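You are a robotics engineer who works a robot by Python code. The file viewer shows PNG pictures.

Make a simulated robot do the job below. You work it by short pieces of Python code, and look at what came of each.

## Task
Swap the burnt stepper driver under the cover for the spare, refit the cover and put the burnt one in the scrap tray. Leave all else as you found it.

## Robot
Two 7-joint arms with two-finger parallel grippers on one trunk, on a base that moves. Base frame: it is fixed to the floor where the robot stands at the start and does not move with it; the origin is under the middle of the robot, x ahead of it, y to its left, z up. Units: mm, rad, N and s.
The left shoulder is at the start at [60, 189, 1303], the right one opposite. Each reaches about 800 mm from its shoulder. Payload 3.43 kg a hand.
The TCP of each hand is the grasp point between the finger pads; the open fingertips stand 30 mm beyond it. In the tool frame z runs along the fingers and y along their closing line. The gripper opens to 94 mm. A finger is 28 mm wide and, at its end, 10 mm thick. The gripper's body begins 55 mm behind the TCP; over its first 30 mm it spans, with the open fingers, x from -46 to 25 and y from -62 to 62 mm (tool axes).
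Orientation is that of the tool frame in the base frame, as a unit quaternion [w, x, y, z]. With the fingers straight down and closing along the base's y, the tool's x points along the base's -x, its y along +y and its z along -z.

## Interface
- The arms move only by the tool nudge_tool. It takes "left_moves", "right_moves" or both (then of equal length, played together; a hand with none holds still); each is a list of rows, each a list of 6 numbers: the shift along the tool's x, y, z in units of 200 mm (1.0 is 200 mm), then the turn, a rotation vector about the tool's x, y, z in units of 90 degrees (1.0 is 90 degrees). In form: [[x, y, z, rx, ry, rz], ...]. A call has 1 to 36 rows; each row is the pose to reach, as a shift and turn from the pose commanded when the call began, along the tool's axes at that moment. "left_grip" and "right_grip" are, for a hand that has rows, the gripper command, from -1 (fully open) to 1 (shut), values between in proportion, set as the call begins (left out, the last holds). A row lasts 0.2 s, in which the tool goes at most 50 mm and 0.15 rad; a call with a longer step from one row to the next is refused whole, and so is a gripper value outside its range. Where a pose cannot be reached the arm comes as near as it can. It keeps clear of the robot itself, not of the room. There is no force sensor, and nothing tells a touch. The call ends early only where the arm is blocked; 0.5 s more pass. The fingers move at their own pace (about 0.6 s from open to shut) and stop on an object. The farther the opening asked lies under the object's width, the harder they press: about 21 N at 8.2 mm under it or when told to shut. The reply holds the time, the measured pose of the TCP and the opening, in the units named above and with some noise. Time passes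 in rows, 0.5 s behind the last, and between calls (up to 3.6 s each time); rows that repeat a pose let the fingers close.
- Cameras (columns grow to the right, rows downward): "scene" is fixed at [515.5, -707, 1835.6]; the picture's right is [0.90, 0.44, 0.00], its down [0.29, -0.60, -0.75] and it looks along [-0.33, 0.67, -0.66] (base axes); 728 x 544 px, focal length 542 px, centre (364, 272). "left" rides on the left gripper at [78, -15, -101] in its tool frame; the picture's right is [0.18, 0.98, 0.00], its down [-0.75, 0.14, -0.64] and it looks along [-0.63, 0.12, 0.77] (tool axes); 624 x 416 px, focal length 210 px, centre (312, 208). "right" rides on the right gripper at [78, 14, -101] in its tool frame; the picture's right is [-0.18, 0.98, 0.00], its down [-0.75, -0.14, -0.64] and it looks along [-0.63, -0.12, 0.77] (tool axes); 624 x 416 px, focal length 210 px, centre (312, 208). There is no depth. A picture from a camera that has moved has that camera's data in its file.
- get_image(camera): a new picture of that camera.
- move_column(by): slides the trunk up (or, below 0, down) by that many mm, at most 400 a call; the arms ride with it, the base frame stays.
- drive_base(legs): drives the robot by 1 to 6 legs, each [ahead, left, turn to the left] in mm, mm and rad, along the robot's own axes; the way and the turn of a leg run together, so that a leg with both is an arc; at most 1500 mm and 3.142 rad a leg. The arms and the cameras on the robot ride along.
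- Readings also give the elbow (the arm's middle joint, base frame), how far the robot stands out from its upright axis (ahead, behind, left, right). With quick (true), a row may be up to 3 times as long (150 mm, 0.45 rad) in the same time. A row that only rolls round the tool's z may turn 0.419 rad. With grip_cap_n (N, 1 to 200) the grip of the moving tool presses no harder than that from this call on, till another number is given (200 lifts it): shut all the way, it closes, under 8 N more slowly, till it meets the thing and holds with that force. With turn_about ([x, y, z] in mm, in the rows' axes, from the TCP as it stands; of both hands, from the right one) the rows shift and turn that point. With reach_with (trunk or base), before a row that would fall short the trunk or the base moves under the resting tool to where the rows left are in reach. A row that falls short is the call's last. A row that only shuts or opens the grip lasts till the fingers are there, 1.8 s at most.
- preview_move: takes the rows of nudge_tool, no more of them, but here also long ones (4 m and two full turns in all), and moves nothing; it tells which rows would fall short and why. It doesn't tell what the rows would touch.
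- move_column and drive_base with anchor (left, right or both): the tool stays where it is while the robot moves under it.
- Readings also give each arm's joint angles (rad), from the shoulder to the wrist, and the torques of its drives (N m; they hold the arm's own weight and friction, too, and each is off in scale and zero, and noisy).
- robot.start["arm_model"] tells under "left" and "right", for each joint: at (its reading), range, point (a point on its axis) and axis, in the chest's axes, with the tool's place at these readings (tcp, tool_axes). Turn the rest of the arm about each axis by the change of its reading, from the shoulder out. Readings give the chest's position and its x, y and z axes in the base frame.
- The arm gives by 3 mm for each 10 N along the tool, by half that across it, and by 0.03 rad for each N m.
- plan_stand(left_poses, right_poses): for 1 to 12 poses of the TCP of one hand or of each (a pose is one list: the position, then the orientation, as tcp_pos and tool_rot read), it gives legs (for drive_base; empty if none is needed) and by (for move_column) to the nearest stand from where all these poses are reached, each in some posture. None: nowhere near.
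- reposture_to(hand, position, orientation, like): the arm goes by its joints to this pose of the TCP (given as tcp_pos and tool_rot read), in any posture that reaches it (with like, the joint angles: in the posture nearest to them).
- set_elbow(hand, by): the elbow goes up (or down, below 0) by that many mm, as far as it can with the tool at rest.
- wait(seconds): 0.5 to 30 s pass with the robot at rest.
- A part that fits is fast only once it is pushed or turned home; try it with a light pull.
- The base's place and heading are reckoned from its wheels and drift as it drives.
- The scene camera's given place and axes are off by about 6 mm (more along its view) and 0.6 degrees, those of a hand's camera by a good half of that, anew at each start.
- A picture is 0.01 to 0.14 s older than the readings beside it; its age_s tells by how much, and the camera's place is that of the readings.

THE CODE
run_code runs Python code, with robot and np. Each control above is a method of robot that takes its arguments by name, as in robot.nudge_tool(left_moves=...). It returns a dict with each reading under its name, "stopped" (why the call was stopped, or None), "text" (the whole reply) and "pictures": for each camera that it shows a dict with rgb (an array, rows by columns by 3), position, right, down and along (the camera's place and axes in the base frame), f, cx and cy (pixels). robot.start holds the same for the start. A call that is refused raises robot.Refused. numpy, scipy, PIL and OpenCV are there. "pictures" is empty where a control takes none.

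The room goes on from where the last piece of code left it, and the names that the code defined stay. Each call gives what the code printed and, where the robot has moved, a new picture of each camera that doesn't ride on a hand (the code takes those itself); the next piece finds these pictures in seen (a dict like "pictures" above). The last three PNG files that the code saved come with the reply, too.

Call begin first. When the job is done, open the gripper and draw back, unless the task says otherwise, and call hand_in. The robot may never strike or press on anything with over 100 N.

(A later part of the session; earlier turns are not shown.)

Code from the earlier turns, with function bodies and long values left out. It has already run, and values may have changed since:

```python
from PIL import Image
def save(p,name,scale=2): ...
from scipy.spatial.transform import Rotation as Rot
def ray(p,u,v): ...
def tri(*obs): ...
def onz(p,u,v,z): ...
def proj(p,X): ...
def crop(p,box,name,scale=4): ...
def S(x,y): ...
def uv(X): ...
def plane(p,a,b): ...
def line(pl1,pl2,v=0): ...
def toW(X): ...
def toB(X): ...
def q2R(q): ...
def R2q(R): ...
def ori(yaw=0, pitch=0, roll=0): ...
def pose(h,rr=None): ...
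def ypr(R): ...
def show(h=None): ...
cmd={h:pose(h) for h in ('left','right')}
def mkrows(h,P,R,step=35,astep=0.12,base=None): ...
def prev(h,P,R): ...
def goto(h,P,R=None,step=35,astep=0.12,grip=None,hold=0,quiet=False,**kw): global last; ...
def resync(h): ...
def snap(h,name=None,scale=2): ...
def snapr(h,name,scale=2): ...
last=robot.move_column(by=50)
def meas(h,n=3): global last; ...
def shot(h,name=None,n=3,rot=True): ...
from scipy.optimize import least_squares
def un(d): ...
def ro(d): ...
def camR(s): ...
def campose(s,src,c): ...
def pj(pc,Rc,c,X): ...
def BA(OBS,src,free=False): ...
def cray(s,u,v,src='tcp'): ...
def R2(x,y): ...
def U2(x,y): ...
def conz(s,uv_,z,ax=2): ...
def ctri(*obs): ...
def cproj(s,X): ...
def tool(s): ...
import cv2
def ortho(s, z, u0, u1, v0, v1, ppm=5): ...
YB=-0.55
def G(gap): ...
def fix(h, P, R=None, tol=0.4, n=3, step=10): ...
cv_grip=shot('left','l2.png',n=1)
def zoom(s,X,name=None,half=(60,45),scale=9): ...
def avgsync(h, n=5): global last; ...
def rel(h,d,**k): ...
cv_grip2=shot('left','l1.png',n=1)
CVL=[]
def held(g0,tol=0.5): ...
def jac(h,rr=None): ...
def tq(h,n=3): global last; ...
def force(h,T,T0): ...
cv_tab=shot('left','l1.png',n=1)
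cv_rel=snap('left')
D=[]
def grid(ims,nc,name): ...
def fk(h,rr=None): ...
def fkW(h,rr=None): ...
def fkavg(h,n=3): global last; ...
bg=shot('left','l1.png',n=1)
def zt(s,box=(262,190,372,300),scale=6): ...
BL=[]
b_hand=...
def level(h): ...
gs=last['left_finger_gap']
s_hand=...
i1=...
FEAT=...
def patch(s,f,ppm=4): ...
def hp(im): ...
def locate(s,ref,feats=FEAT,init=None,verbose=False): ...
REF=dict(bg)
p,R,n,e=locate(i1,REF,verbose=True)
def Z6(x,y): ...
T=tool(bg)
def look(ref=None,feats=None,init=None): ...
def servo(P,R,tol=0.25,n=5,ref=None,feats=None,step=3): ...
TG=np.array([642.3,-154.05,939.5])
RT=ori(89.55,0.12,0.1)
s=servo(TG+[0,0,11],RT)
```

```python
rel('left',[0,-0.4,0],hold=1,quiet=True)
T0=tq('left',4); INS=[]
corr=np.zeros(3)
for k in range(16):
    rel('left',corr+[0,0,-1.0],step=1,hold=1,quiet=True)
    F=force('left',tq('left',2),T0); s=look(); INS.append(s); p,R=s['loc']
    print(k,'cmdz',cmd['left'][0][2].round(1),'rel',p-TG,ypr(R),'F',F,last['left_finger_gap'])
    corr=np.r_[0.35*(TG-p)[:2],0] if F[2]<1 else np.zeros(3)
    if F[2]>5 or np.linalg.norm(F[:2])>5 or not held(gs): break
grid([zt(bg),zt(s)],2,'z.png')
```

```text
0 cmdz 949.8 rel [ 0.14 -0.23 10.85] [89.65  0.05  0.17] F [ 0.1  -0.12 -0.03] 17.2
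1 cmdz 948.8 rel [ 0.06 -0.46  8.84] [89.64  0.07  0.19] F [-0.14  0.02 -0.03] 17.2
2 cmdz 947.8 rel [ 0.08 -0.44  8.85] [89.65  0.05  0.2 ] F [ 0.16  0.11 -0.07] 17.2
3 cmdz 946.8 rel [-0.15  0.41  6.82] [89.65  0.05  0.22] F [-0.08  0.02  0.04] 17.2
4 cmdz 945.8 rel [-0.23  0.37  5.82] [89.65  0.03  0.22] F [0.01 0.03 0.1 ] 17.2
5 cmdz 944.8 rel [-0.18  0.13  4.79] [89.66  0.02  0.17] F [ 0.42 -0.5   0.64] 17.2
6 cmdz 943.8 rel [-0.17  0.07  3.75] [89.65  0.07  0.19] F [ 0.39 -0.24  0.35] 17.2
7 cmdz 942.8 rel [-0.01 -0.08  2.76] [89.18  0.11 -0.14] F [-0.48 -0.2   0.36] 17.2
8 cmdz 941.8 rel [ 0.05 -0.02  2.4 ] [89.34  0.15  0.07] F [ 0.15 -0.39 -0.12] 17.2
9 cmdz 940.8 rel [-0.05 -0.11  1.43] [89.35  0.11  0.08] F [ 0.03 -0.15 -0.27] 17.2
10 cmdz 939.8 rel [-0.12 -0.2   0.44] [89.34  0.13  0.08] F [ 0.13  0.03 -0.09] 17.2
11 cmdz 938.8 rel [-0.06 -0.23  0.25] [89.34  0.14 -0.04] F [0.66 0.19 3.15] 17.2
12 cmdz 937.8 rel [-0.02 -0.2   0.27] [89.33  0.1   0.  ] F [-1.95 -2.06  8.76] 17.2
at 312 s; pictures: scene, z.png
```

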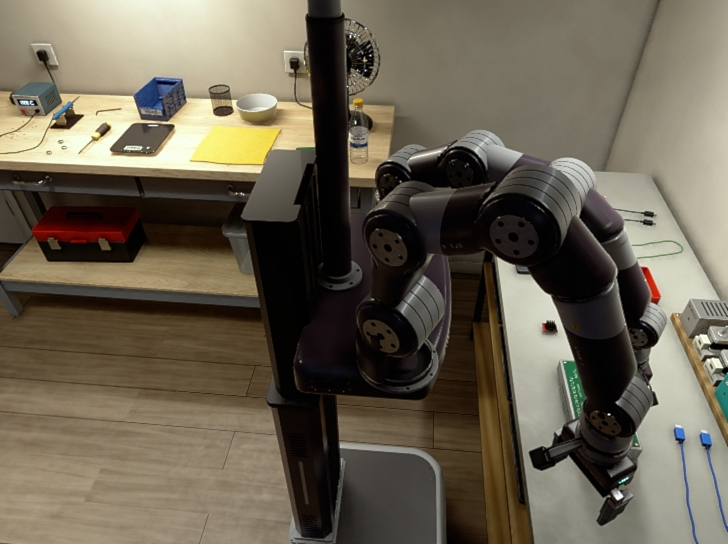

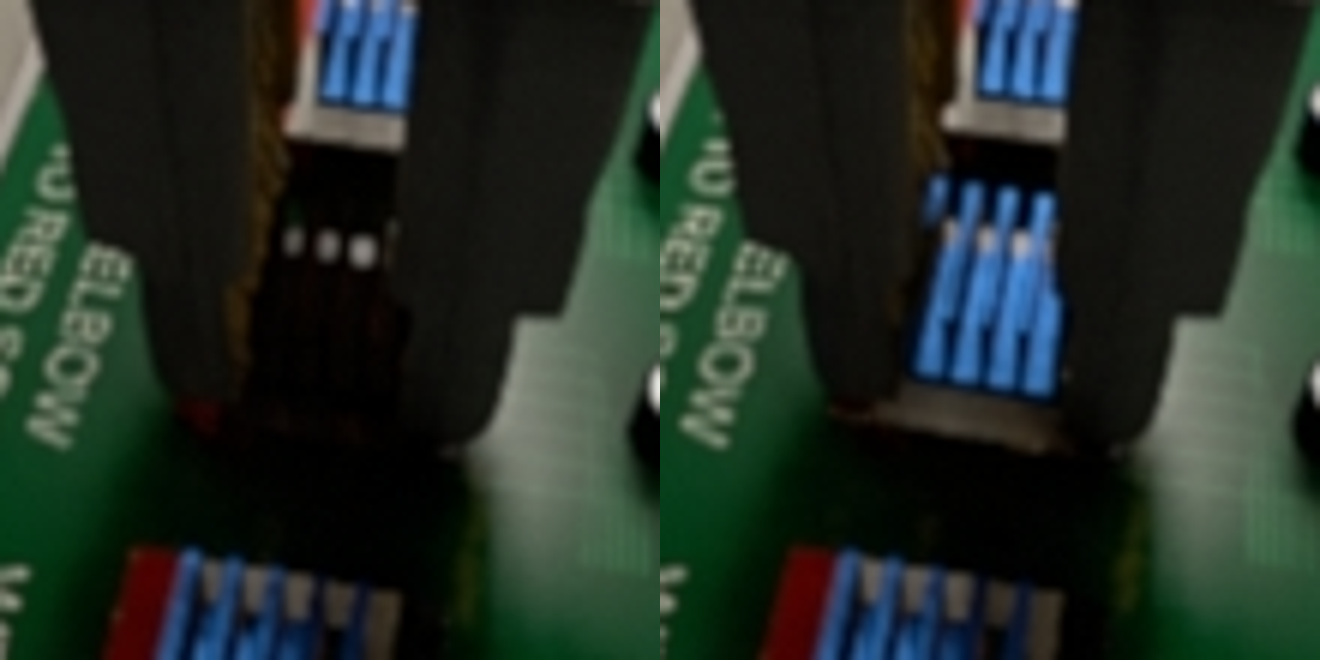

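```python
for k in range(4):
    rel('left',[0,0,-1.0],step=1,hold=1,quiet=True)
    F=force('left',tq('left',2),T0); s=look(); p,R=s['loc']; print('cmdz',cmd['left'][0][2].round(1),'rel',p-TG,'F',F,last['left_finger_gap'])
    if F[2]>20: break
goto('left',np.r_[cmd['left'][0][:2],939.0],step=1,hold=1,quiet=True)
for k in range(6):
    F=force('left',tq('left',3),T0); s=look(); p,R=s['loc']; print('cmdz',cmd['left'][0][2].round(1),'rel',p-TG,'F',F,last['left_finger_gap'])
    if F[2]<-2 or (p-TG)[2]>1.2: break
    rel('left',[0,0,0.5],step=1,hold=1,quiet=True)
```

```text
cmdz 936.8 rel [-0.02 -0.18  0.26] F [-2.75 -2.37  9.19] 17.2
cmdz 935.8 rel [-0.06 -0.19  0.25] F [-1.35 -1.62 12.53] 17.2
!! time: 314.8
left_tcp_pos: [656.6, 74.0, 940.8]
left_tool_rot: [0.0, 0.815, -0.58, -0.001]
left_finger_gap: 17.2
left_joint angles: [-0.569, 1.038, 0.297, 1.155, 0.0, 0.651, 2.122]
left_joint torques: [1.61, -14.57, -7.79, -2.63, -0.16, -0.11, -0.08]
left_elbow: [469.0, 117.2, 1340.5]
right_tcp_pos: [624.5, -200.7, 1061.4]
right_tool_rot: [0.04, -0.422, 0.905, 0.02]
right_finger_gap: 94.2
right_joint angles: [0.482, 0.028, 0.857, 1.766, 0.176, 0.45, -1.161]
right_joint torques: [0.04, -8.83, -8.91, -3.56, 0.03, 0.0, 0.05]
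right_elbow: [455.2, -194.4, 1489.2]
left joints allow a turn about the tool's z of: [5.061, -0.873]
trunk travel left (down, up): [-828.0, 162.0]
robot x, y, heading: [184.0, -19.1, 0.352]
stands out: [528.0, 251.0, 278.0, 387.0]
chest position: [186.7, -18.6, 1255.2]
chest axes: [[0.9387, 0.3446, -0.0003], [-0.3446, 0.9387, 0.0012], [0.0007, -0.001, 1.0]]
cmdz 934.8 rel [-0.07 -0.19  0.25] F [-1.03 -0.95 14.63] 17.2
!! time: 315.8
left_tcp_pos: [656.6, 74.0, 940.7]
left_tool_rot: [0.0, 0.815, -0.58, -0.001]
left_finger_gap: 17.2
left_joint angles: [-0.571, 1.04, 0.295, 1.155, 0.0, 0.651, 2.122]
left_joint torques: [1.2, -13.52, -6.93, -2.22, -0.05, -0.29, -0.14]
left_elbow: [469.0, 117.2, 1340.5]
right_tcp_pos: [624.3, -200.8, 1061.5]
right_tool_rot: [0.04, -0.422, 0.905, 0.02]
right_finger_gap: 94.2
right_joint angles: [0.483, 0.03, 0.857, 1.765, 0.178, 0.452, -1.162]
right_joint torques: [-0.07, -8.64, -8.95, -3.34, 0.02, -0.02, 0.0]
right_elbow: [455.2, -194.4, 1489.2]
left joints allow a turn about the tool's z of: [5.061, -0.873]
trunk travel left (down, up): [-828.0, 162.0]
robot x, y, heading: [184.0, -19.1, 0.352]
stands out: [528.0, 251.0, 278.0, 387.0]
chest position: [185.9, -19.7, 1255.2]
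chest axes: [[0.9387, 0.3447, -0.0001], [-0.3447, 0.9387, 0.001], [0.0005, -0.0009, 1.0]]
cmdz 933.8 rel [-0.08 -0.18  0.22] F [-1.43 -0.13 17.55] 17.2
cmdz 939.0 rel [-0.05 -0.24  0.24] F [0.22 0.05 3.6 ] 17.2
cmdz 939.5 rel [-0.06 -0.23  0.23] F [0.41 0.13 3.78] 17.2
cmdz 940.0 rel [-0.06 -0.17  0.24] F [ 0.5  -2.7   1.01] 17.2
cmdz 940.5 rel [-0.06 -0.17  0.23] F [ 0.62 -3.19  0.72] 17.2
cmdz 941.0 rel [-0.06 -0.17  0.24] F [ 0.77 -3.56 -1.94] 17.2
cmdz 941.5 rel [-0.06 -0.17  0.24] F [ 0.97 -3.55 -1.86] 17.2
at 327 s; pictures: scene
```

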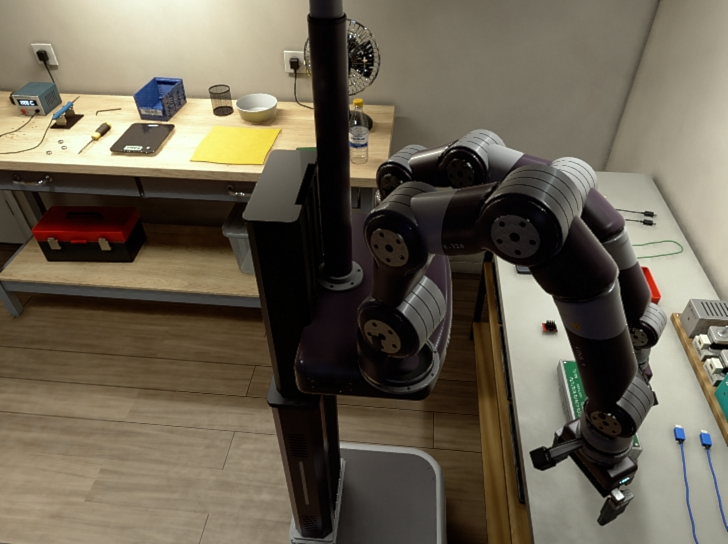

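```python
goto('left',np.r_[cmd['left'][0][:2],936.5]+[0,-0.3,0],step=1,hold=2,quiet=True); print(force('left',tq('left',2),T0))
goto('left',np.r_[cmd['left'][0][:2],940.0],step=1,hold=1,quiet=True); print(force('left',tq('left',2),T0))
rel('left',[0,0,0],grip=G(40),hold=5)
rel('left',[0,0,35],step=6,hold=1); k1=look(); print(k1['loc'][0],cmd['left'][0])
cmd['left']=(k1['loc'][0],k1['loc'][1])
goto('left',[620,-150,985],ori(0),grip=-1,quiet=True)
goto('left',[590,-155,945],ori(0,12),hold=1); k2=shot('left','l1.png',n=1)
grid([zoom(s,[642,-155,912],half=(70,40),scale=8) for s in (D[3],k2)],1,'z.png')
Image.fromarray(np.vstack([ortho(s,910,612,672,-235,-30,6) for s in (k1,k2)])).save('o.png')
```

```text
[-1.12 -1.47 12.33]
[ 0.21 -0.2   3.67]
left [ 642.6 -153.2  940.8] ypr [89.23  0.28  0.2 ] gap 40.3 q [-0.572, 1.035, 0.298, 1.159, -0.003, 0.653, 2.126] tq [0.64, -21.92, -12.26, -5.5, -0.05, -0.08, -0.1]
left [ 642.9 -154.   975.2] ypr [89.23  0.25  0.04] gap 40.3 q [-0.571, 0.949, 0.291, 1.208, -0.002, 0.695, 2.126] tq [0.41, -21.17, -12.81, -6.02, -0.04, 0.0, -0.07]
[ 642.09 -154.34  975.52] [ 643.71 -154.4   975.  ]
left [ 592.2 -155.2  944.6] ypr [-0.16 11.8   0.17] gap 93.9 q [-0.695, 0.759, 0.55, 1.408, -0.471, 0.293, 1.127] tq [0.46, -19.13, -10.98, -4.28, -0.03, -0.07, -0.13]
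at 338 s; pictures: scene, l1.png, z.png, o.png
```

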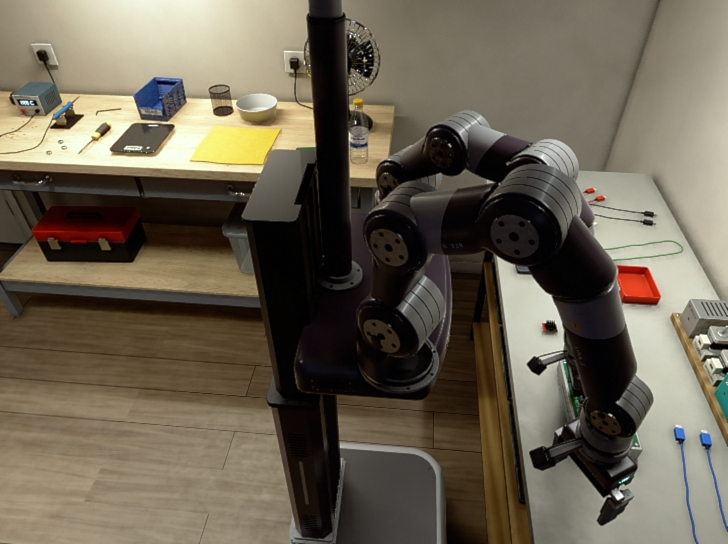

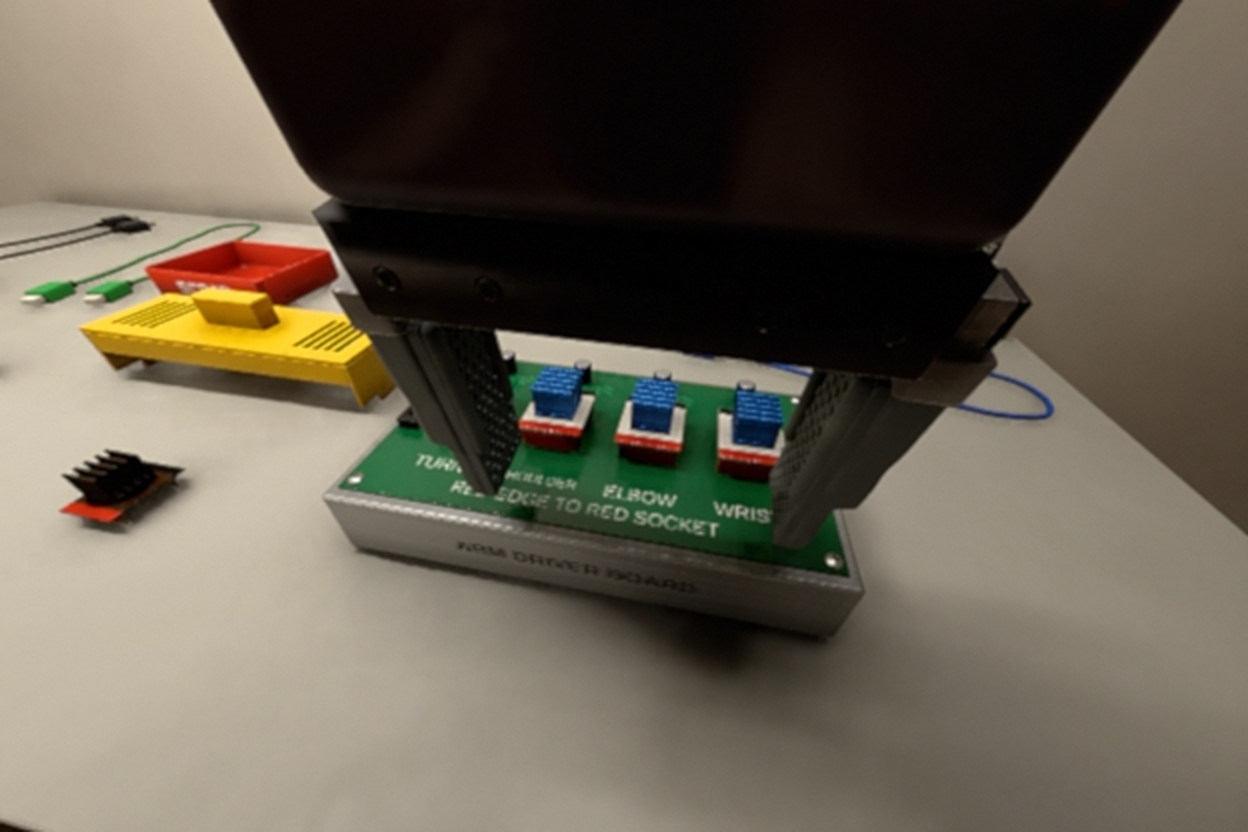

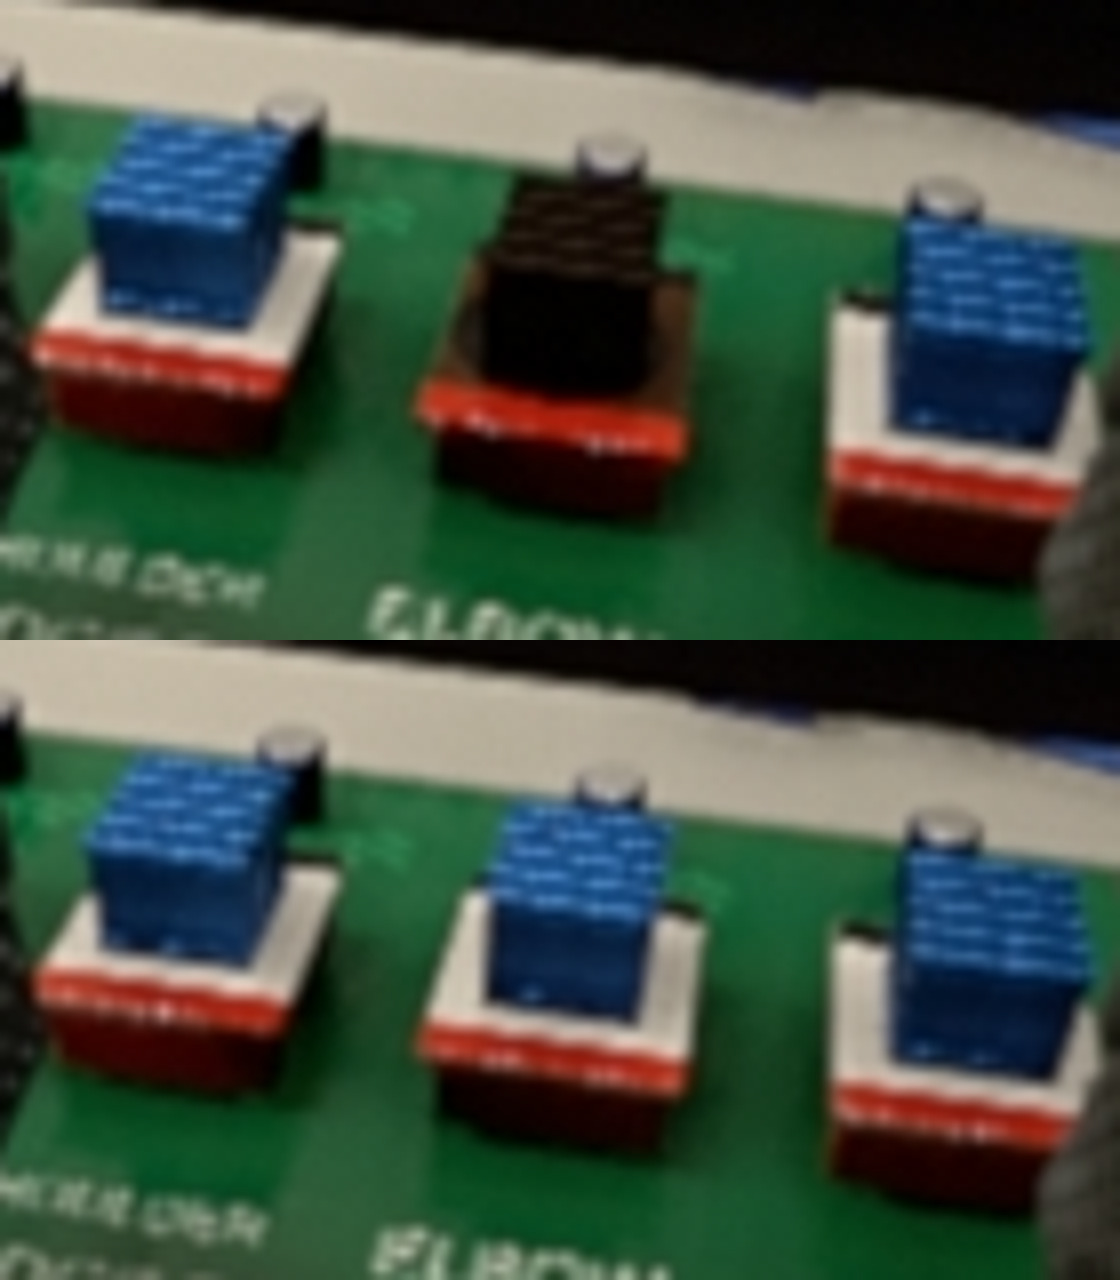

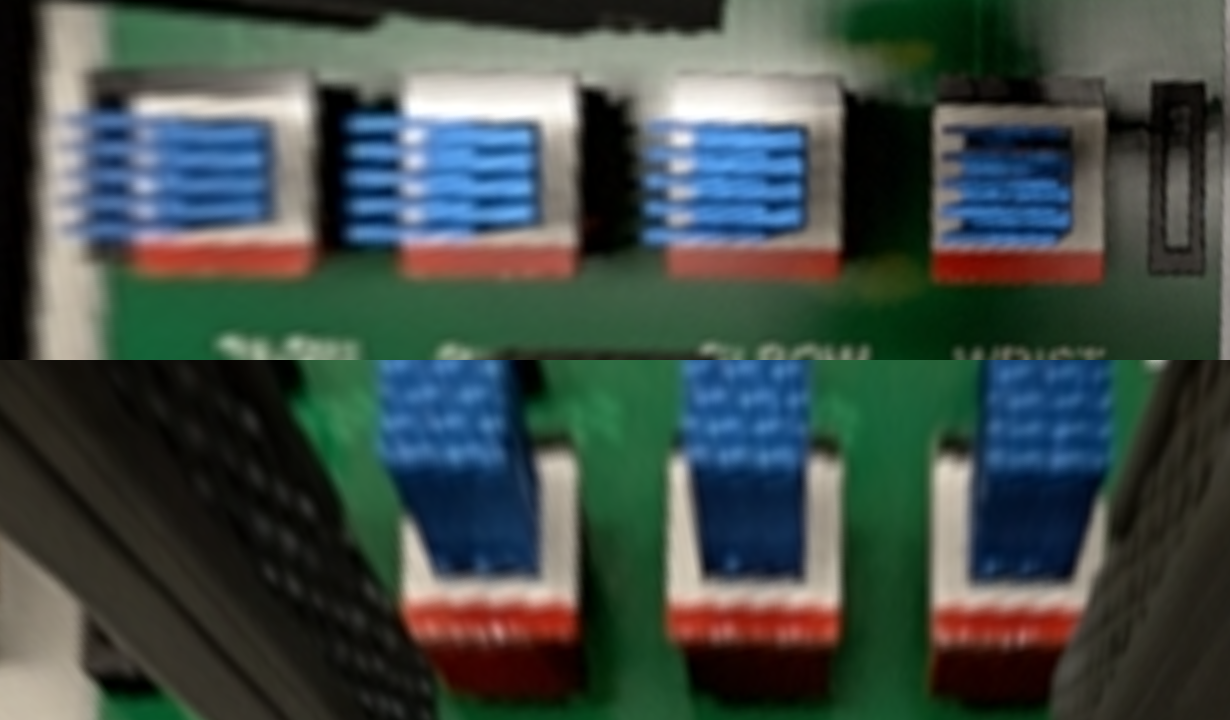

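```python
goto('left',[600,-140,1000],ori(0,0),quiet=True,grip=G(45))
goto('left',[698.5,120.3,990],ori(89.9),hold=1); print(level('left'))
goto('left',[698.5,120.3,955],ori(89.9),step=8,hold=1)
REFC=dict(cv_rel); REFC['tcp']=(np.array([698.5,120.3,929.0]),ori(89.9))
zc=929-30.7
Image.fromarray(ortho(REFC,zc,660,740,20,220,5)).save('o.png')
FC=[(683,120.3-58,zc,6,9),(715,120.3-58,zc,6,9),(683,120.3-77,zc,6,9),(715,120.3-77,zc,6,9),(698.5,120.3+62,zc,10,12),(698.5,120.3-21,zc+18,9,5),(671,120.3-91,zc,4,3)]
s=look(REFC,FC); print(s['loc'][0],ypr(s['loc'][1]),s['n']); save(s,'l1.png')
```

```text
left [698.4 121.1 988.6] ypr [89.81 -0.16  0.03] gap 45.0 q [0.024, 0.857, 0.311, 1.332, 0.005, 0.644, 1.532] tq [0.72, -20.04, -12.45, -5.88, -0.06, -0.05, -0.07]
[89.74 -0.18  0.  ]
left [698.  120.3 953.7] ypr [89.81 -0.16  0.03] gap 45.0 q [0.021, 0.939, 0.326, 1.285, 0.007, 0.592, 1.534] tq [0.74, -21.01, -11.99, -5.28, -0.03, -0.03, -0.03]
[698.18 121.05 953.01] [89.91 -0.    0.04] (7, 0.4)
at 346 s; pictures: scene, o.png, l1.png
```

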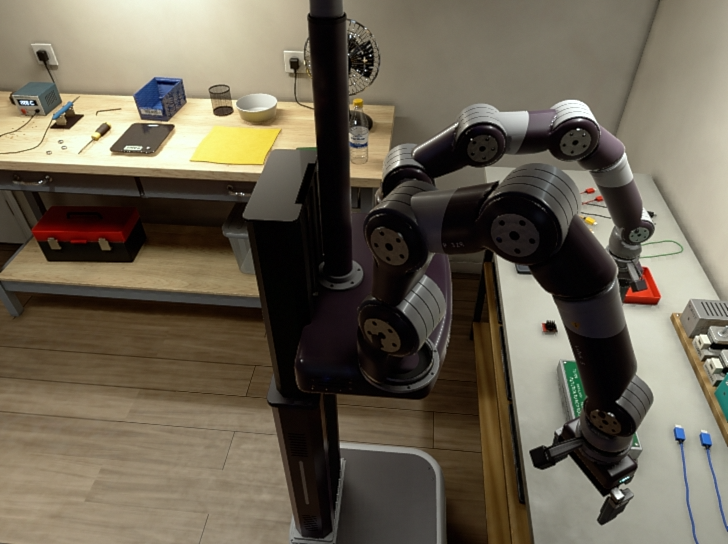

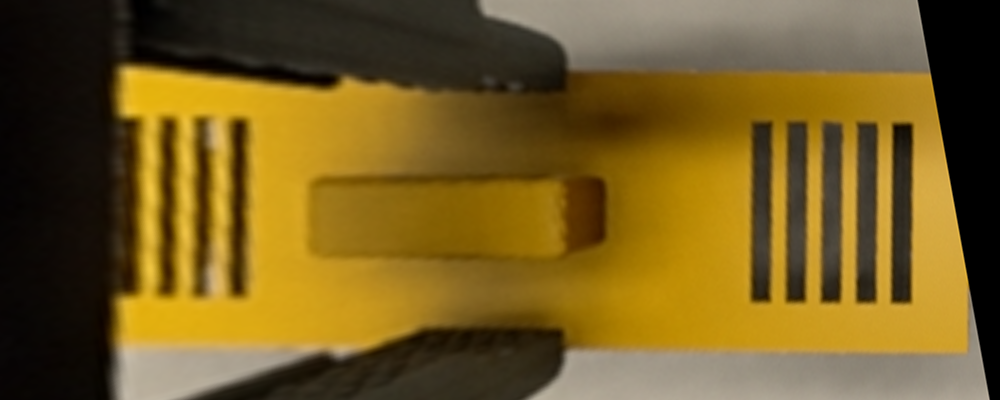

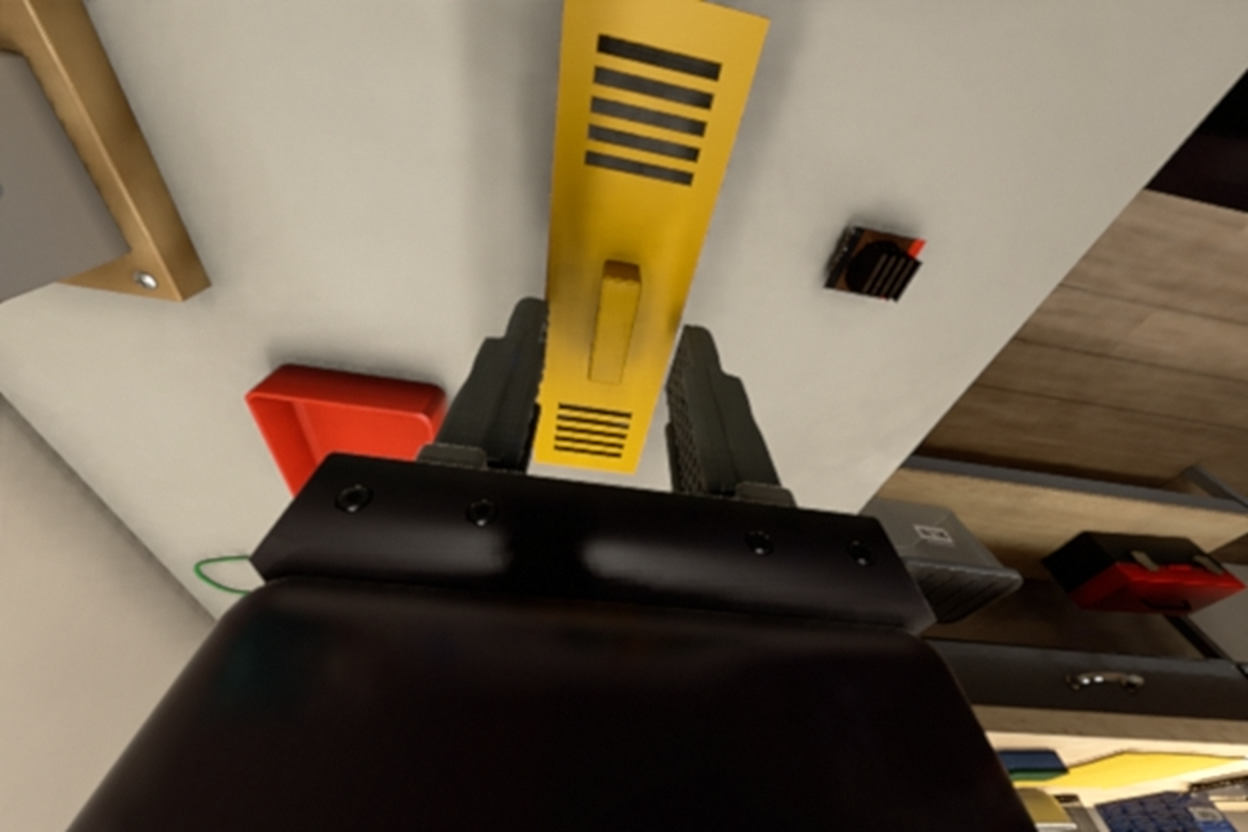

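```python
FC=FC[:6]
cmd['left']=(s['loc'][0],cmd['left'][1])
goto('left',[698.5,120.3,936],step=4,hold=1,quiet=True)
s=servo([698.5,120.3,932],ori(89.9),tol=0.45,n=3,ref=REFC,feats=FC)
T0=tq('left',3)
rel('left',[0,0,929.2-s['loc'][0][2]],step=1,hold=2,quiet=True); s=look(REFC,FC); print(s['loc'][0],force('left',tq('left',2),T0))
rel('left',[0,0,0],grip=1,hold=6); gc=last['left_finger_gap']; print(force('left',tq('left',2),T0))
c1=shot('left',n=1)
for dz in (4,8,12):
    rel('left',[0,0,dz],step=2,hold=1,quiet=True)
    if not held(gc): break
c2=shot('left','l1.png',n=1)
def yel(s):
    a=s['rgb'].astype(float); y=np.clip((a[...,0]-a[...,2])/(a[...,0]+20)*1.6-0.3,0,1); return y[::-1,::-1][170:416,210:380]
Image.fromarray(np.hstack([(np.dstack([yel(a),yel(c2),yel(c2)])*255).astype('u1') for a in (CVL[-1],cv_tab)])).resize((1360,984),Image.BICUBIC).save('z.png')
```

```text
at [698.99 119.59 936.27] [89.9  -0.05  0.17] (6, 0.32)
at [698.97 119.93 931.73] [89.75 -0.23 -0.09] (5, 0.05)
at [699.01 120.13 932.12] [90.36  0.5   0.34] (6, 0.49)
at [697.42 120.46 932.33] [89.98  0.05 -0.39] (6, 0.59)
[697.48 121.33 929.43] [ 0.04 -0.04  0.09]
left [697.1 122.6 929.1] ypr [89.71 -0.03 -0.16] gap 13.2 q [0.021, 0.991, 0.339, 1.255, 0.003, 0.552, 1.538] tq [0.86, -21.13, -11.81, -5.17, -0.04, -0.08, -0.08]
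[-0.22 -0.08  0.02]
at 361 s; pictures: scene, l1.png, z.png
```

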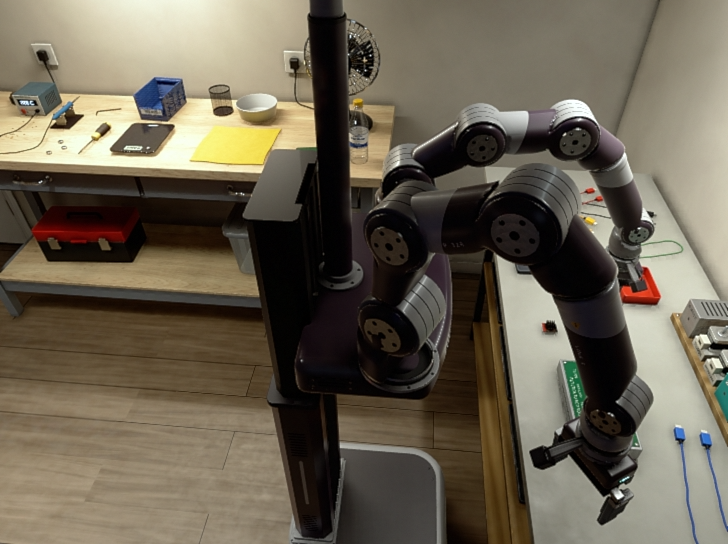

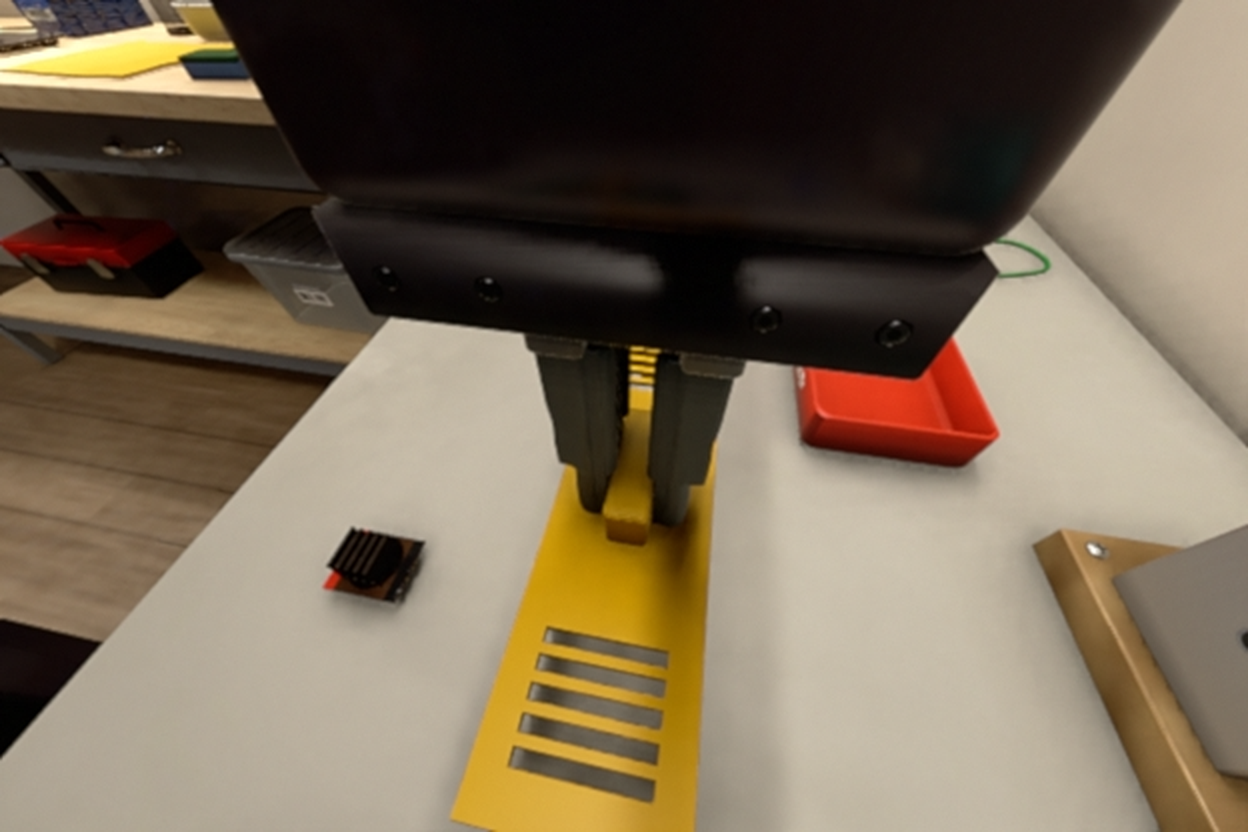

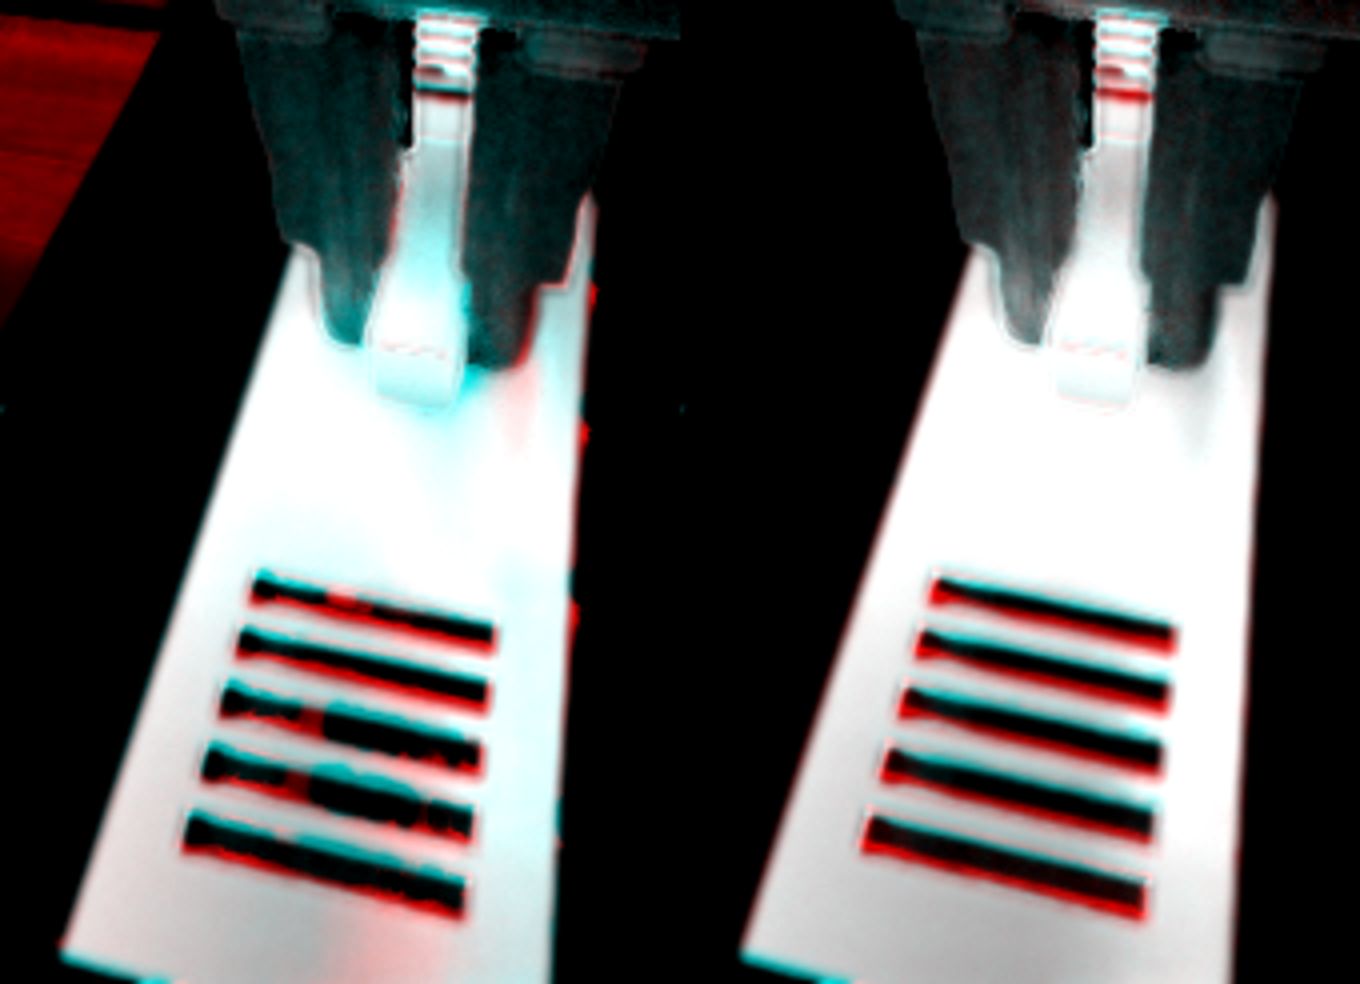

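```python
FB=[(684.3,-155.6,907,5.5,6.5),(683.8,-200,907,5.5,6.5),(684.8,-111,907,5.5,6),(685.2,-66.7,907,5.5,6),(590.3,-227.8,895.5,5,5),(692.8,-37.2,895.5,5,5),
    (600,-172,894,4.5,9),(600,-150,894,4.5,9),(802,-175,862,14,14),(802,-160,861,12,9),(845,-175,862,14,14)]
p,R,n,e=locate(cv_grip2,REF,FB,verbose=True); print(p,ypr(R),n,e)
REFB=dict(cv_grip2); REFB['tcp']=(p,R)
for s,dz in zip(CVL,(3,6,9,12,15,18,22,30,42,58)):
    p,R,n,e=locate(s,REFB,FB); print(dz,p-REFB['tcp'][0],ypr(R),n,round(e,2))
p,R,n,e=locate(cv_grip,REFB,FB); print('first grip',p-REFB['tcp'][0],ypr(R),n,round(e,2))
CT=REFB['tcp'][0]+[0,1.0,0.3]; CR=REFB['tcp'][1]
goto('left',[698,121,1024],step=6,hold=1,quiet=True)
if held(gc):
    goto('left',np.r_[CT[:2],1024],CR,step=12,hold=1); held(gc)
    s=look(REFB,FB); print(s['loc'][0]-CT,ypr(s['loc'][1]),s['n']); s_=shot('left','l1.png',n=1)
```

```text
[0.99 0.96 0.98 0.   0.97 0.72 0.72 0.   0.92 0.94 0.89] [ 0.   -0.07  0.    0.15  0.15 -0.67  0.09 -0.05 -1.57  0.16 -0.45 -0.02
 -0.02  0.08  0.06  0.14 -0.03 -0.13]
[ 642.18 -134.14  967.66] [90.06  0.72 -0.08] 9 0.42600408740029305
3 [ 0.01  0.03 -0.01] [90.05  0.7  -0.07] 11 0.01
6 [-0.37 -0.16  5.64] [90.11  0.72 -0.1 ] 9 0.04
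9 [-0.15 -0.35  7.36] [90.11  0.74 -0.07] 9 0.04
12 [-0.07 -0.8  10.7 ] [90.11  0.76 -0.08] 9 0.04
15 [-0.09 -1.07 14.39] [90.11  0.75 -0.07] 9 0.06
18 [-0.37 -0.27 16.57] [90.13  0.76 -0.05] 9 0.05
22 [-0.48 -1.07 20.19] [90.11  0.83 -0.06] 9 0.06
30 [-0.48 -0.84 29.55] [90.12  0.82 -0.17] 9 0.07
42 [-0.21 -0.03 41.85] [90.17  0.76 -0.17] 8 0.12
58 [-0.92 -1.01 57.55] [90.17  0.82 -0.27] 8 0.15
first grip [-0.11  0.42  0.25] [89.91  0.61 -0.28] 11 0.06
left [ 644.2 -135.6 1025.1] ypr [89.87  0.41  0.01] gap 13.2 q [-0.538, 0.813, 0.286, 1.297, -0.009, 0.749, 2.108] tq [0.92, -21.12, -12.81, -5.86, -0.01, -0.05, -0.12]
[-0.35 -3.72 58.26] [90.02  1.36 -0.74] (8, 0.24)
at 370 s; pictures: scene, l1.png
```

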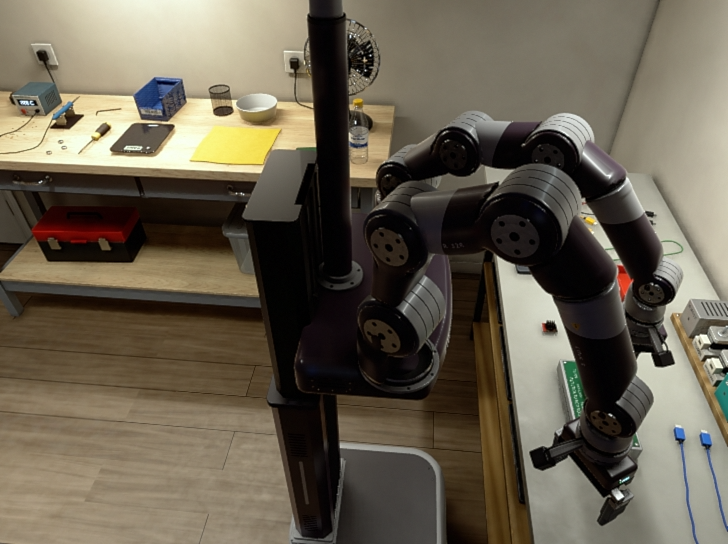

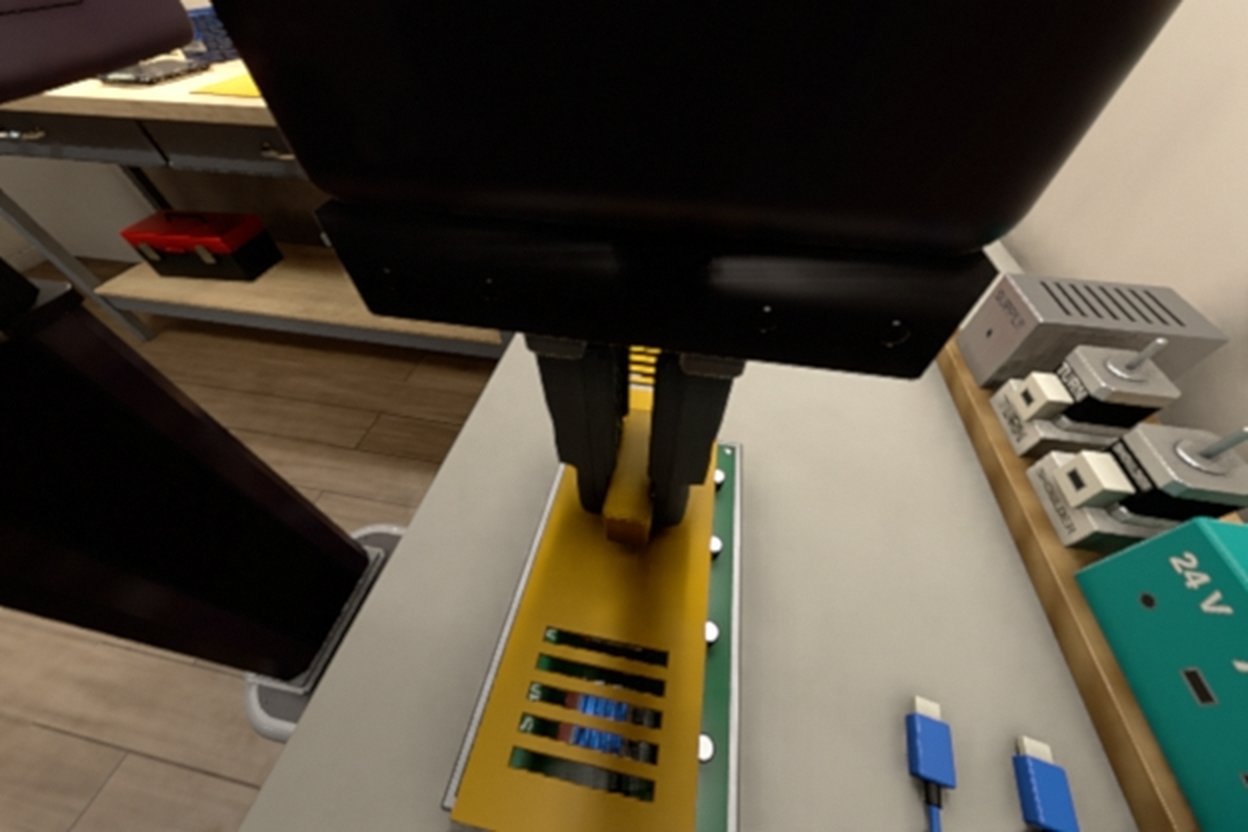

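```python
Rref=fkW('left',{'left_joint angles':[-0.534,0.962,0.176,1.36,0.002,0.642,2.096]})[1]; print(ypr(Rref))
REFB['tcp']=(np.array([642.2,-133.3,966.8]),Rref); CT=REFB['tcp'][0]+[0,1.0,0.3]; CR=Rref
FB2=[f for i,f in enumerate(FB) if i not in (6,7)]
for s,dz in zip(CVL,(3,6,9,12,15,18,22,30,42,58)):
    p,R,n,e=locate(s,REFB,FB2); print(dz,p-REFB['tcp'][0],ypr(R),n,round(e,2))
print(level('left'))
goto('left',cmd['left'][0]+[-1.8,2.5,-30],CR,step=4,hold=1); held(gc)
s=servo(CT+[0,0,22],CR,tol=0.6,n=2,ref=REFB,feats=FB2); held(gc)
s=servo(CT+[0,0,13],CR,tol=0.45,n=3,ref=REFB,feats=FB2); held(gc); print(CT)
s_=shot('left','l1.png',n=1)
```

```text
[89.94 -0.11 -0.05]
3 [ 0.   -0.01  0.01] [89.93 -0.11 -0.05] 9 0.01
6 [-0.38 -0.13  5.65] [90.   -0.08 -0.08] 9 0.04
9 [-0.16 -0.27  7.34] [90.   -0.07 -0.04] 9 0.04
12 [-0.08 -0.64 10.66] [90.   -0.08 -0.05] 9 0.03
15 [-0.1  -0.87 14.35] [90.   -0.08 -0.05] 9 0.05
18 [-0.39 -0.07 16.5 ] [90.02 -0.05 -0.03] 9 0.05
22 [-0.49 -0.74 20.1 ] [90.   -0.03 -0.04] 9 0.06
30 [-0.51 -0.35 29.42] [90.02 -0.05 -0.15] 9 0.06
42 [-0.3   0.53 41.35] [90.06 -0.03 -0.23] 8 0.1
58 [-1.04 -0.12 56.98] [90.07 -0.03 -0.33] 8 0.15
[89.89  0.43 -0.04]
left [ 642.7 -129.9  995.3] ypr [90.13  0.35  0.1 ] gap 13.2 q [-0.532, 0.86, 0.312, 1.286, -0.005, 0.684, 2.103] tq [0.78, -21.77, -12.64, -5.48, -0.04, -0.04, -0.11]
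at [ 641.56 -130.69  995.26] [90.29  0.21 -0.08] (9, 0.09)
at [ 641.51 -132.3   988.79] [89.78 -0.2  -0.03] (9, 0.06)
at [ 642.49 -132.28  988.65] [90.26 -0.15  0.03] (9, 0.07)
at [ 642.46 -132.3   988.68] [90.27 -0.13  0.03] (9, 0.07)
at [ 642.23 -132.14  980.17] [89.95 -0.06 -0.19] (9, 0.05)
[ 642.2 -132.3  967.1]
at 380 s; pictures: scene, l1.png
```

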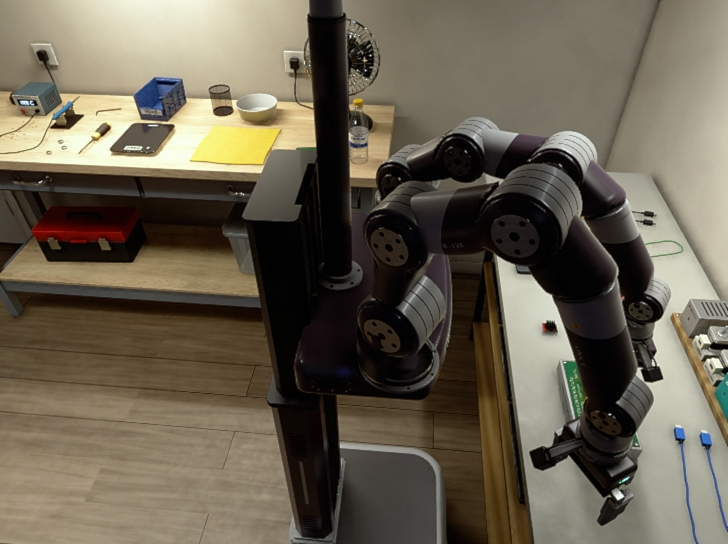

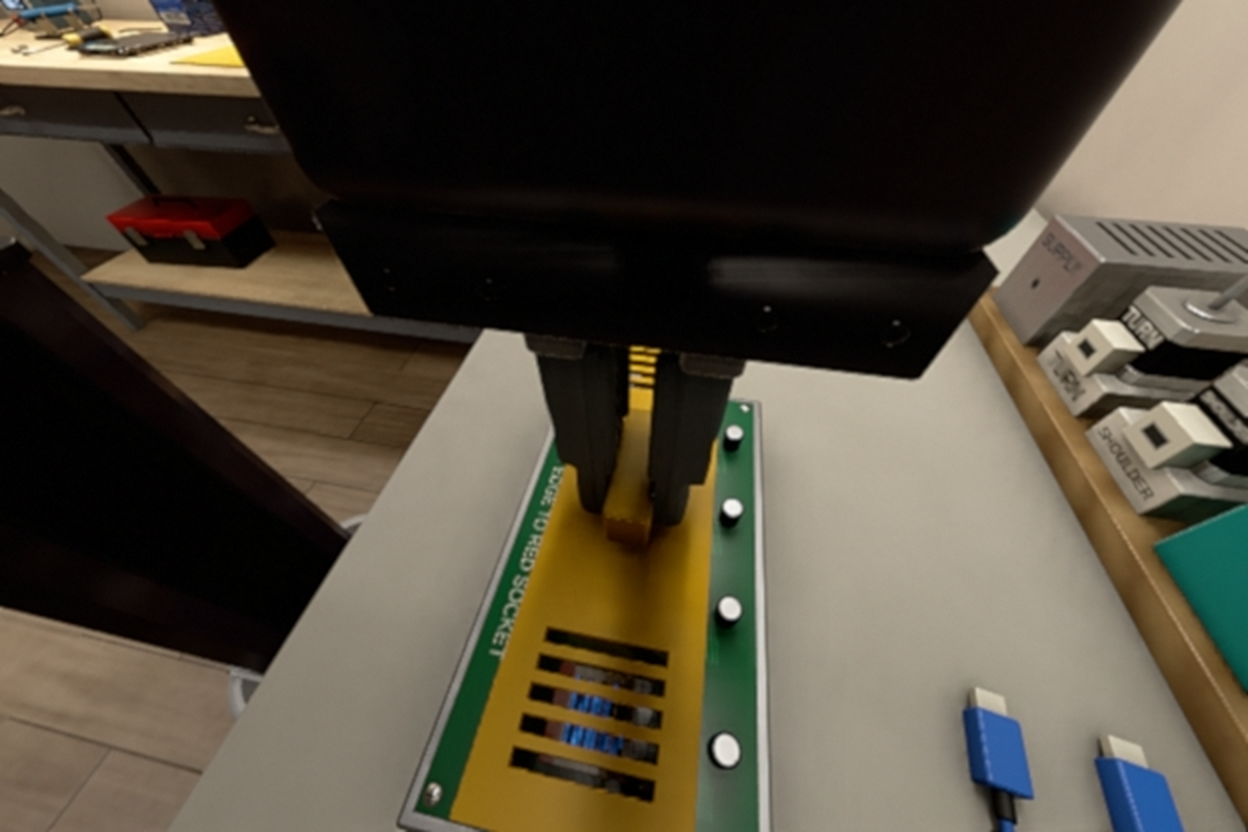

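```python
goto('left',cmd['left'][0],Rot.from_euler('z',-0.25,degrees=True).as_matrix()@cmd['left'][1],hold=1,quiet=True)
T0=tq('left',4); corr=np.zeros(3)
for k in range(18):
    rel('left',corr+[0,0,-1.0],step=1,hold=1,quiet=True)
    F=force('left',tq('left',2),T0); s=look(REFB,FB2); p,R=s['loc']
    print(k,'cmdz',cmd['left'][0][2].round(1),'rel',p-CT,ypr(R),'F',F,last['left_finger_gap'])
    corr=np.r_[0.3*(CT-p)[:2],0] if F[2]<1 else np.zeros(3)
    if F[2]>5 or np.linalg.norm(F[:2])>5 or not held(gc): break
s_=shot('left','l1.png',n=1)
```

```text
0 cmdz 978.5 rel [ 0.01  0.   12.94] [89.44  0.03 -0.12] F [-0.04  0.05  0.33] 13.2
1 cmdz 977.5 rel [ 0.01 -0.05 11.84] [89.45  0.   -0.09] F [-0.1  -0.1   0.28] 13.2
2 cmdz 976.5 rel [-0.03 -0.15 10.57] [89.45  0.01 -0.11] F [-0.04 -0.03  0.11] 13.2
3 cmdz 975.5 rel [ 0.9  -0.11  9.01] [89.44  0.02 -0.1 ] F [-0.21  0.07  0.32] 13.2
4 cmdz 974.5 rel [ 0.8  -0.21  7.94] [89.43  0.02 -0.1 ] F [-0.16  0.03 -0.01] 13.2
5 cmdz 973.5 rel [-0.3  -0.41  7.75] [89.44  0.02 -0.11] F [-0.04  0.03  0.33] 13.2
6 cmdz 972.5 rel [-0.42  0.6   6.58] [89.44  0.01 -0.1 ] F [-0.02 -0.02  0.14] 13.2
7 cmdz 971.5 rel [-0.38  0.39  5.68] [89.51 -0.1  -0.12] F [ 0.19 -0.44  1.17] 13.2
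8 cmdz 970.5 rel [-0.22  0.13  4.65] [89.6  -0.15 -0.19] F [ 0.79 -0.95  2.12] 13.2
9 cmdz 969.5 rel [-0.23 -0.04  3.14] [89.56  0.01 -0.16] F [ 0.76 -0.53  0.26] 13.2
10 cmdz 968.5 rel [-0.15 -0.08  1.97] [89.52 -0.03 -0.14] F [ 0.48 -0.26  0.54] 13.2
11 cmdz 967.5 rel [-0.09 -0.19  0.89] [89.5  -0.02 -0.11] F [ 0.14 -0.1   0.82] 13.2
12 cmdz 966.5 rel [-0.05 -0.26  0.35] [89.52 -0.11 -0.09] F [ 0.38 -0.16  2.26] 13.2
13 cmdz 965.5 rel [-0.08 -0.26  0.33] [89.51 -0.1  -0.11] F [2.05 0.83 4.82] 13.2
14 cmdz 964.5 rel [-0.05 -0.29  0.35] [89.51 -0.09 -0.1 ] F [-0.06  0.88  7.07] 13.2
at 399 s; pictures: scene, l1.png
```

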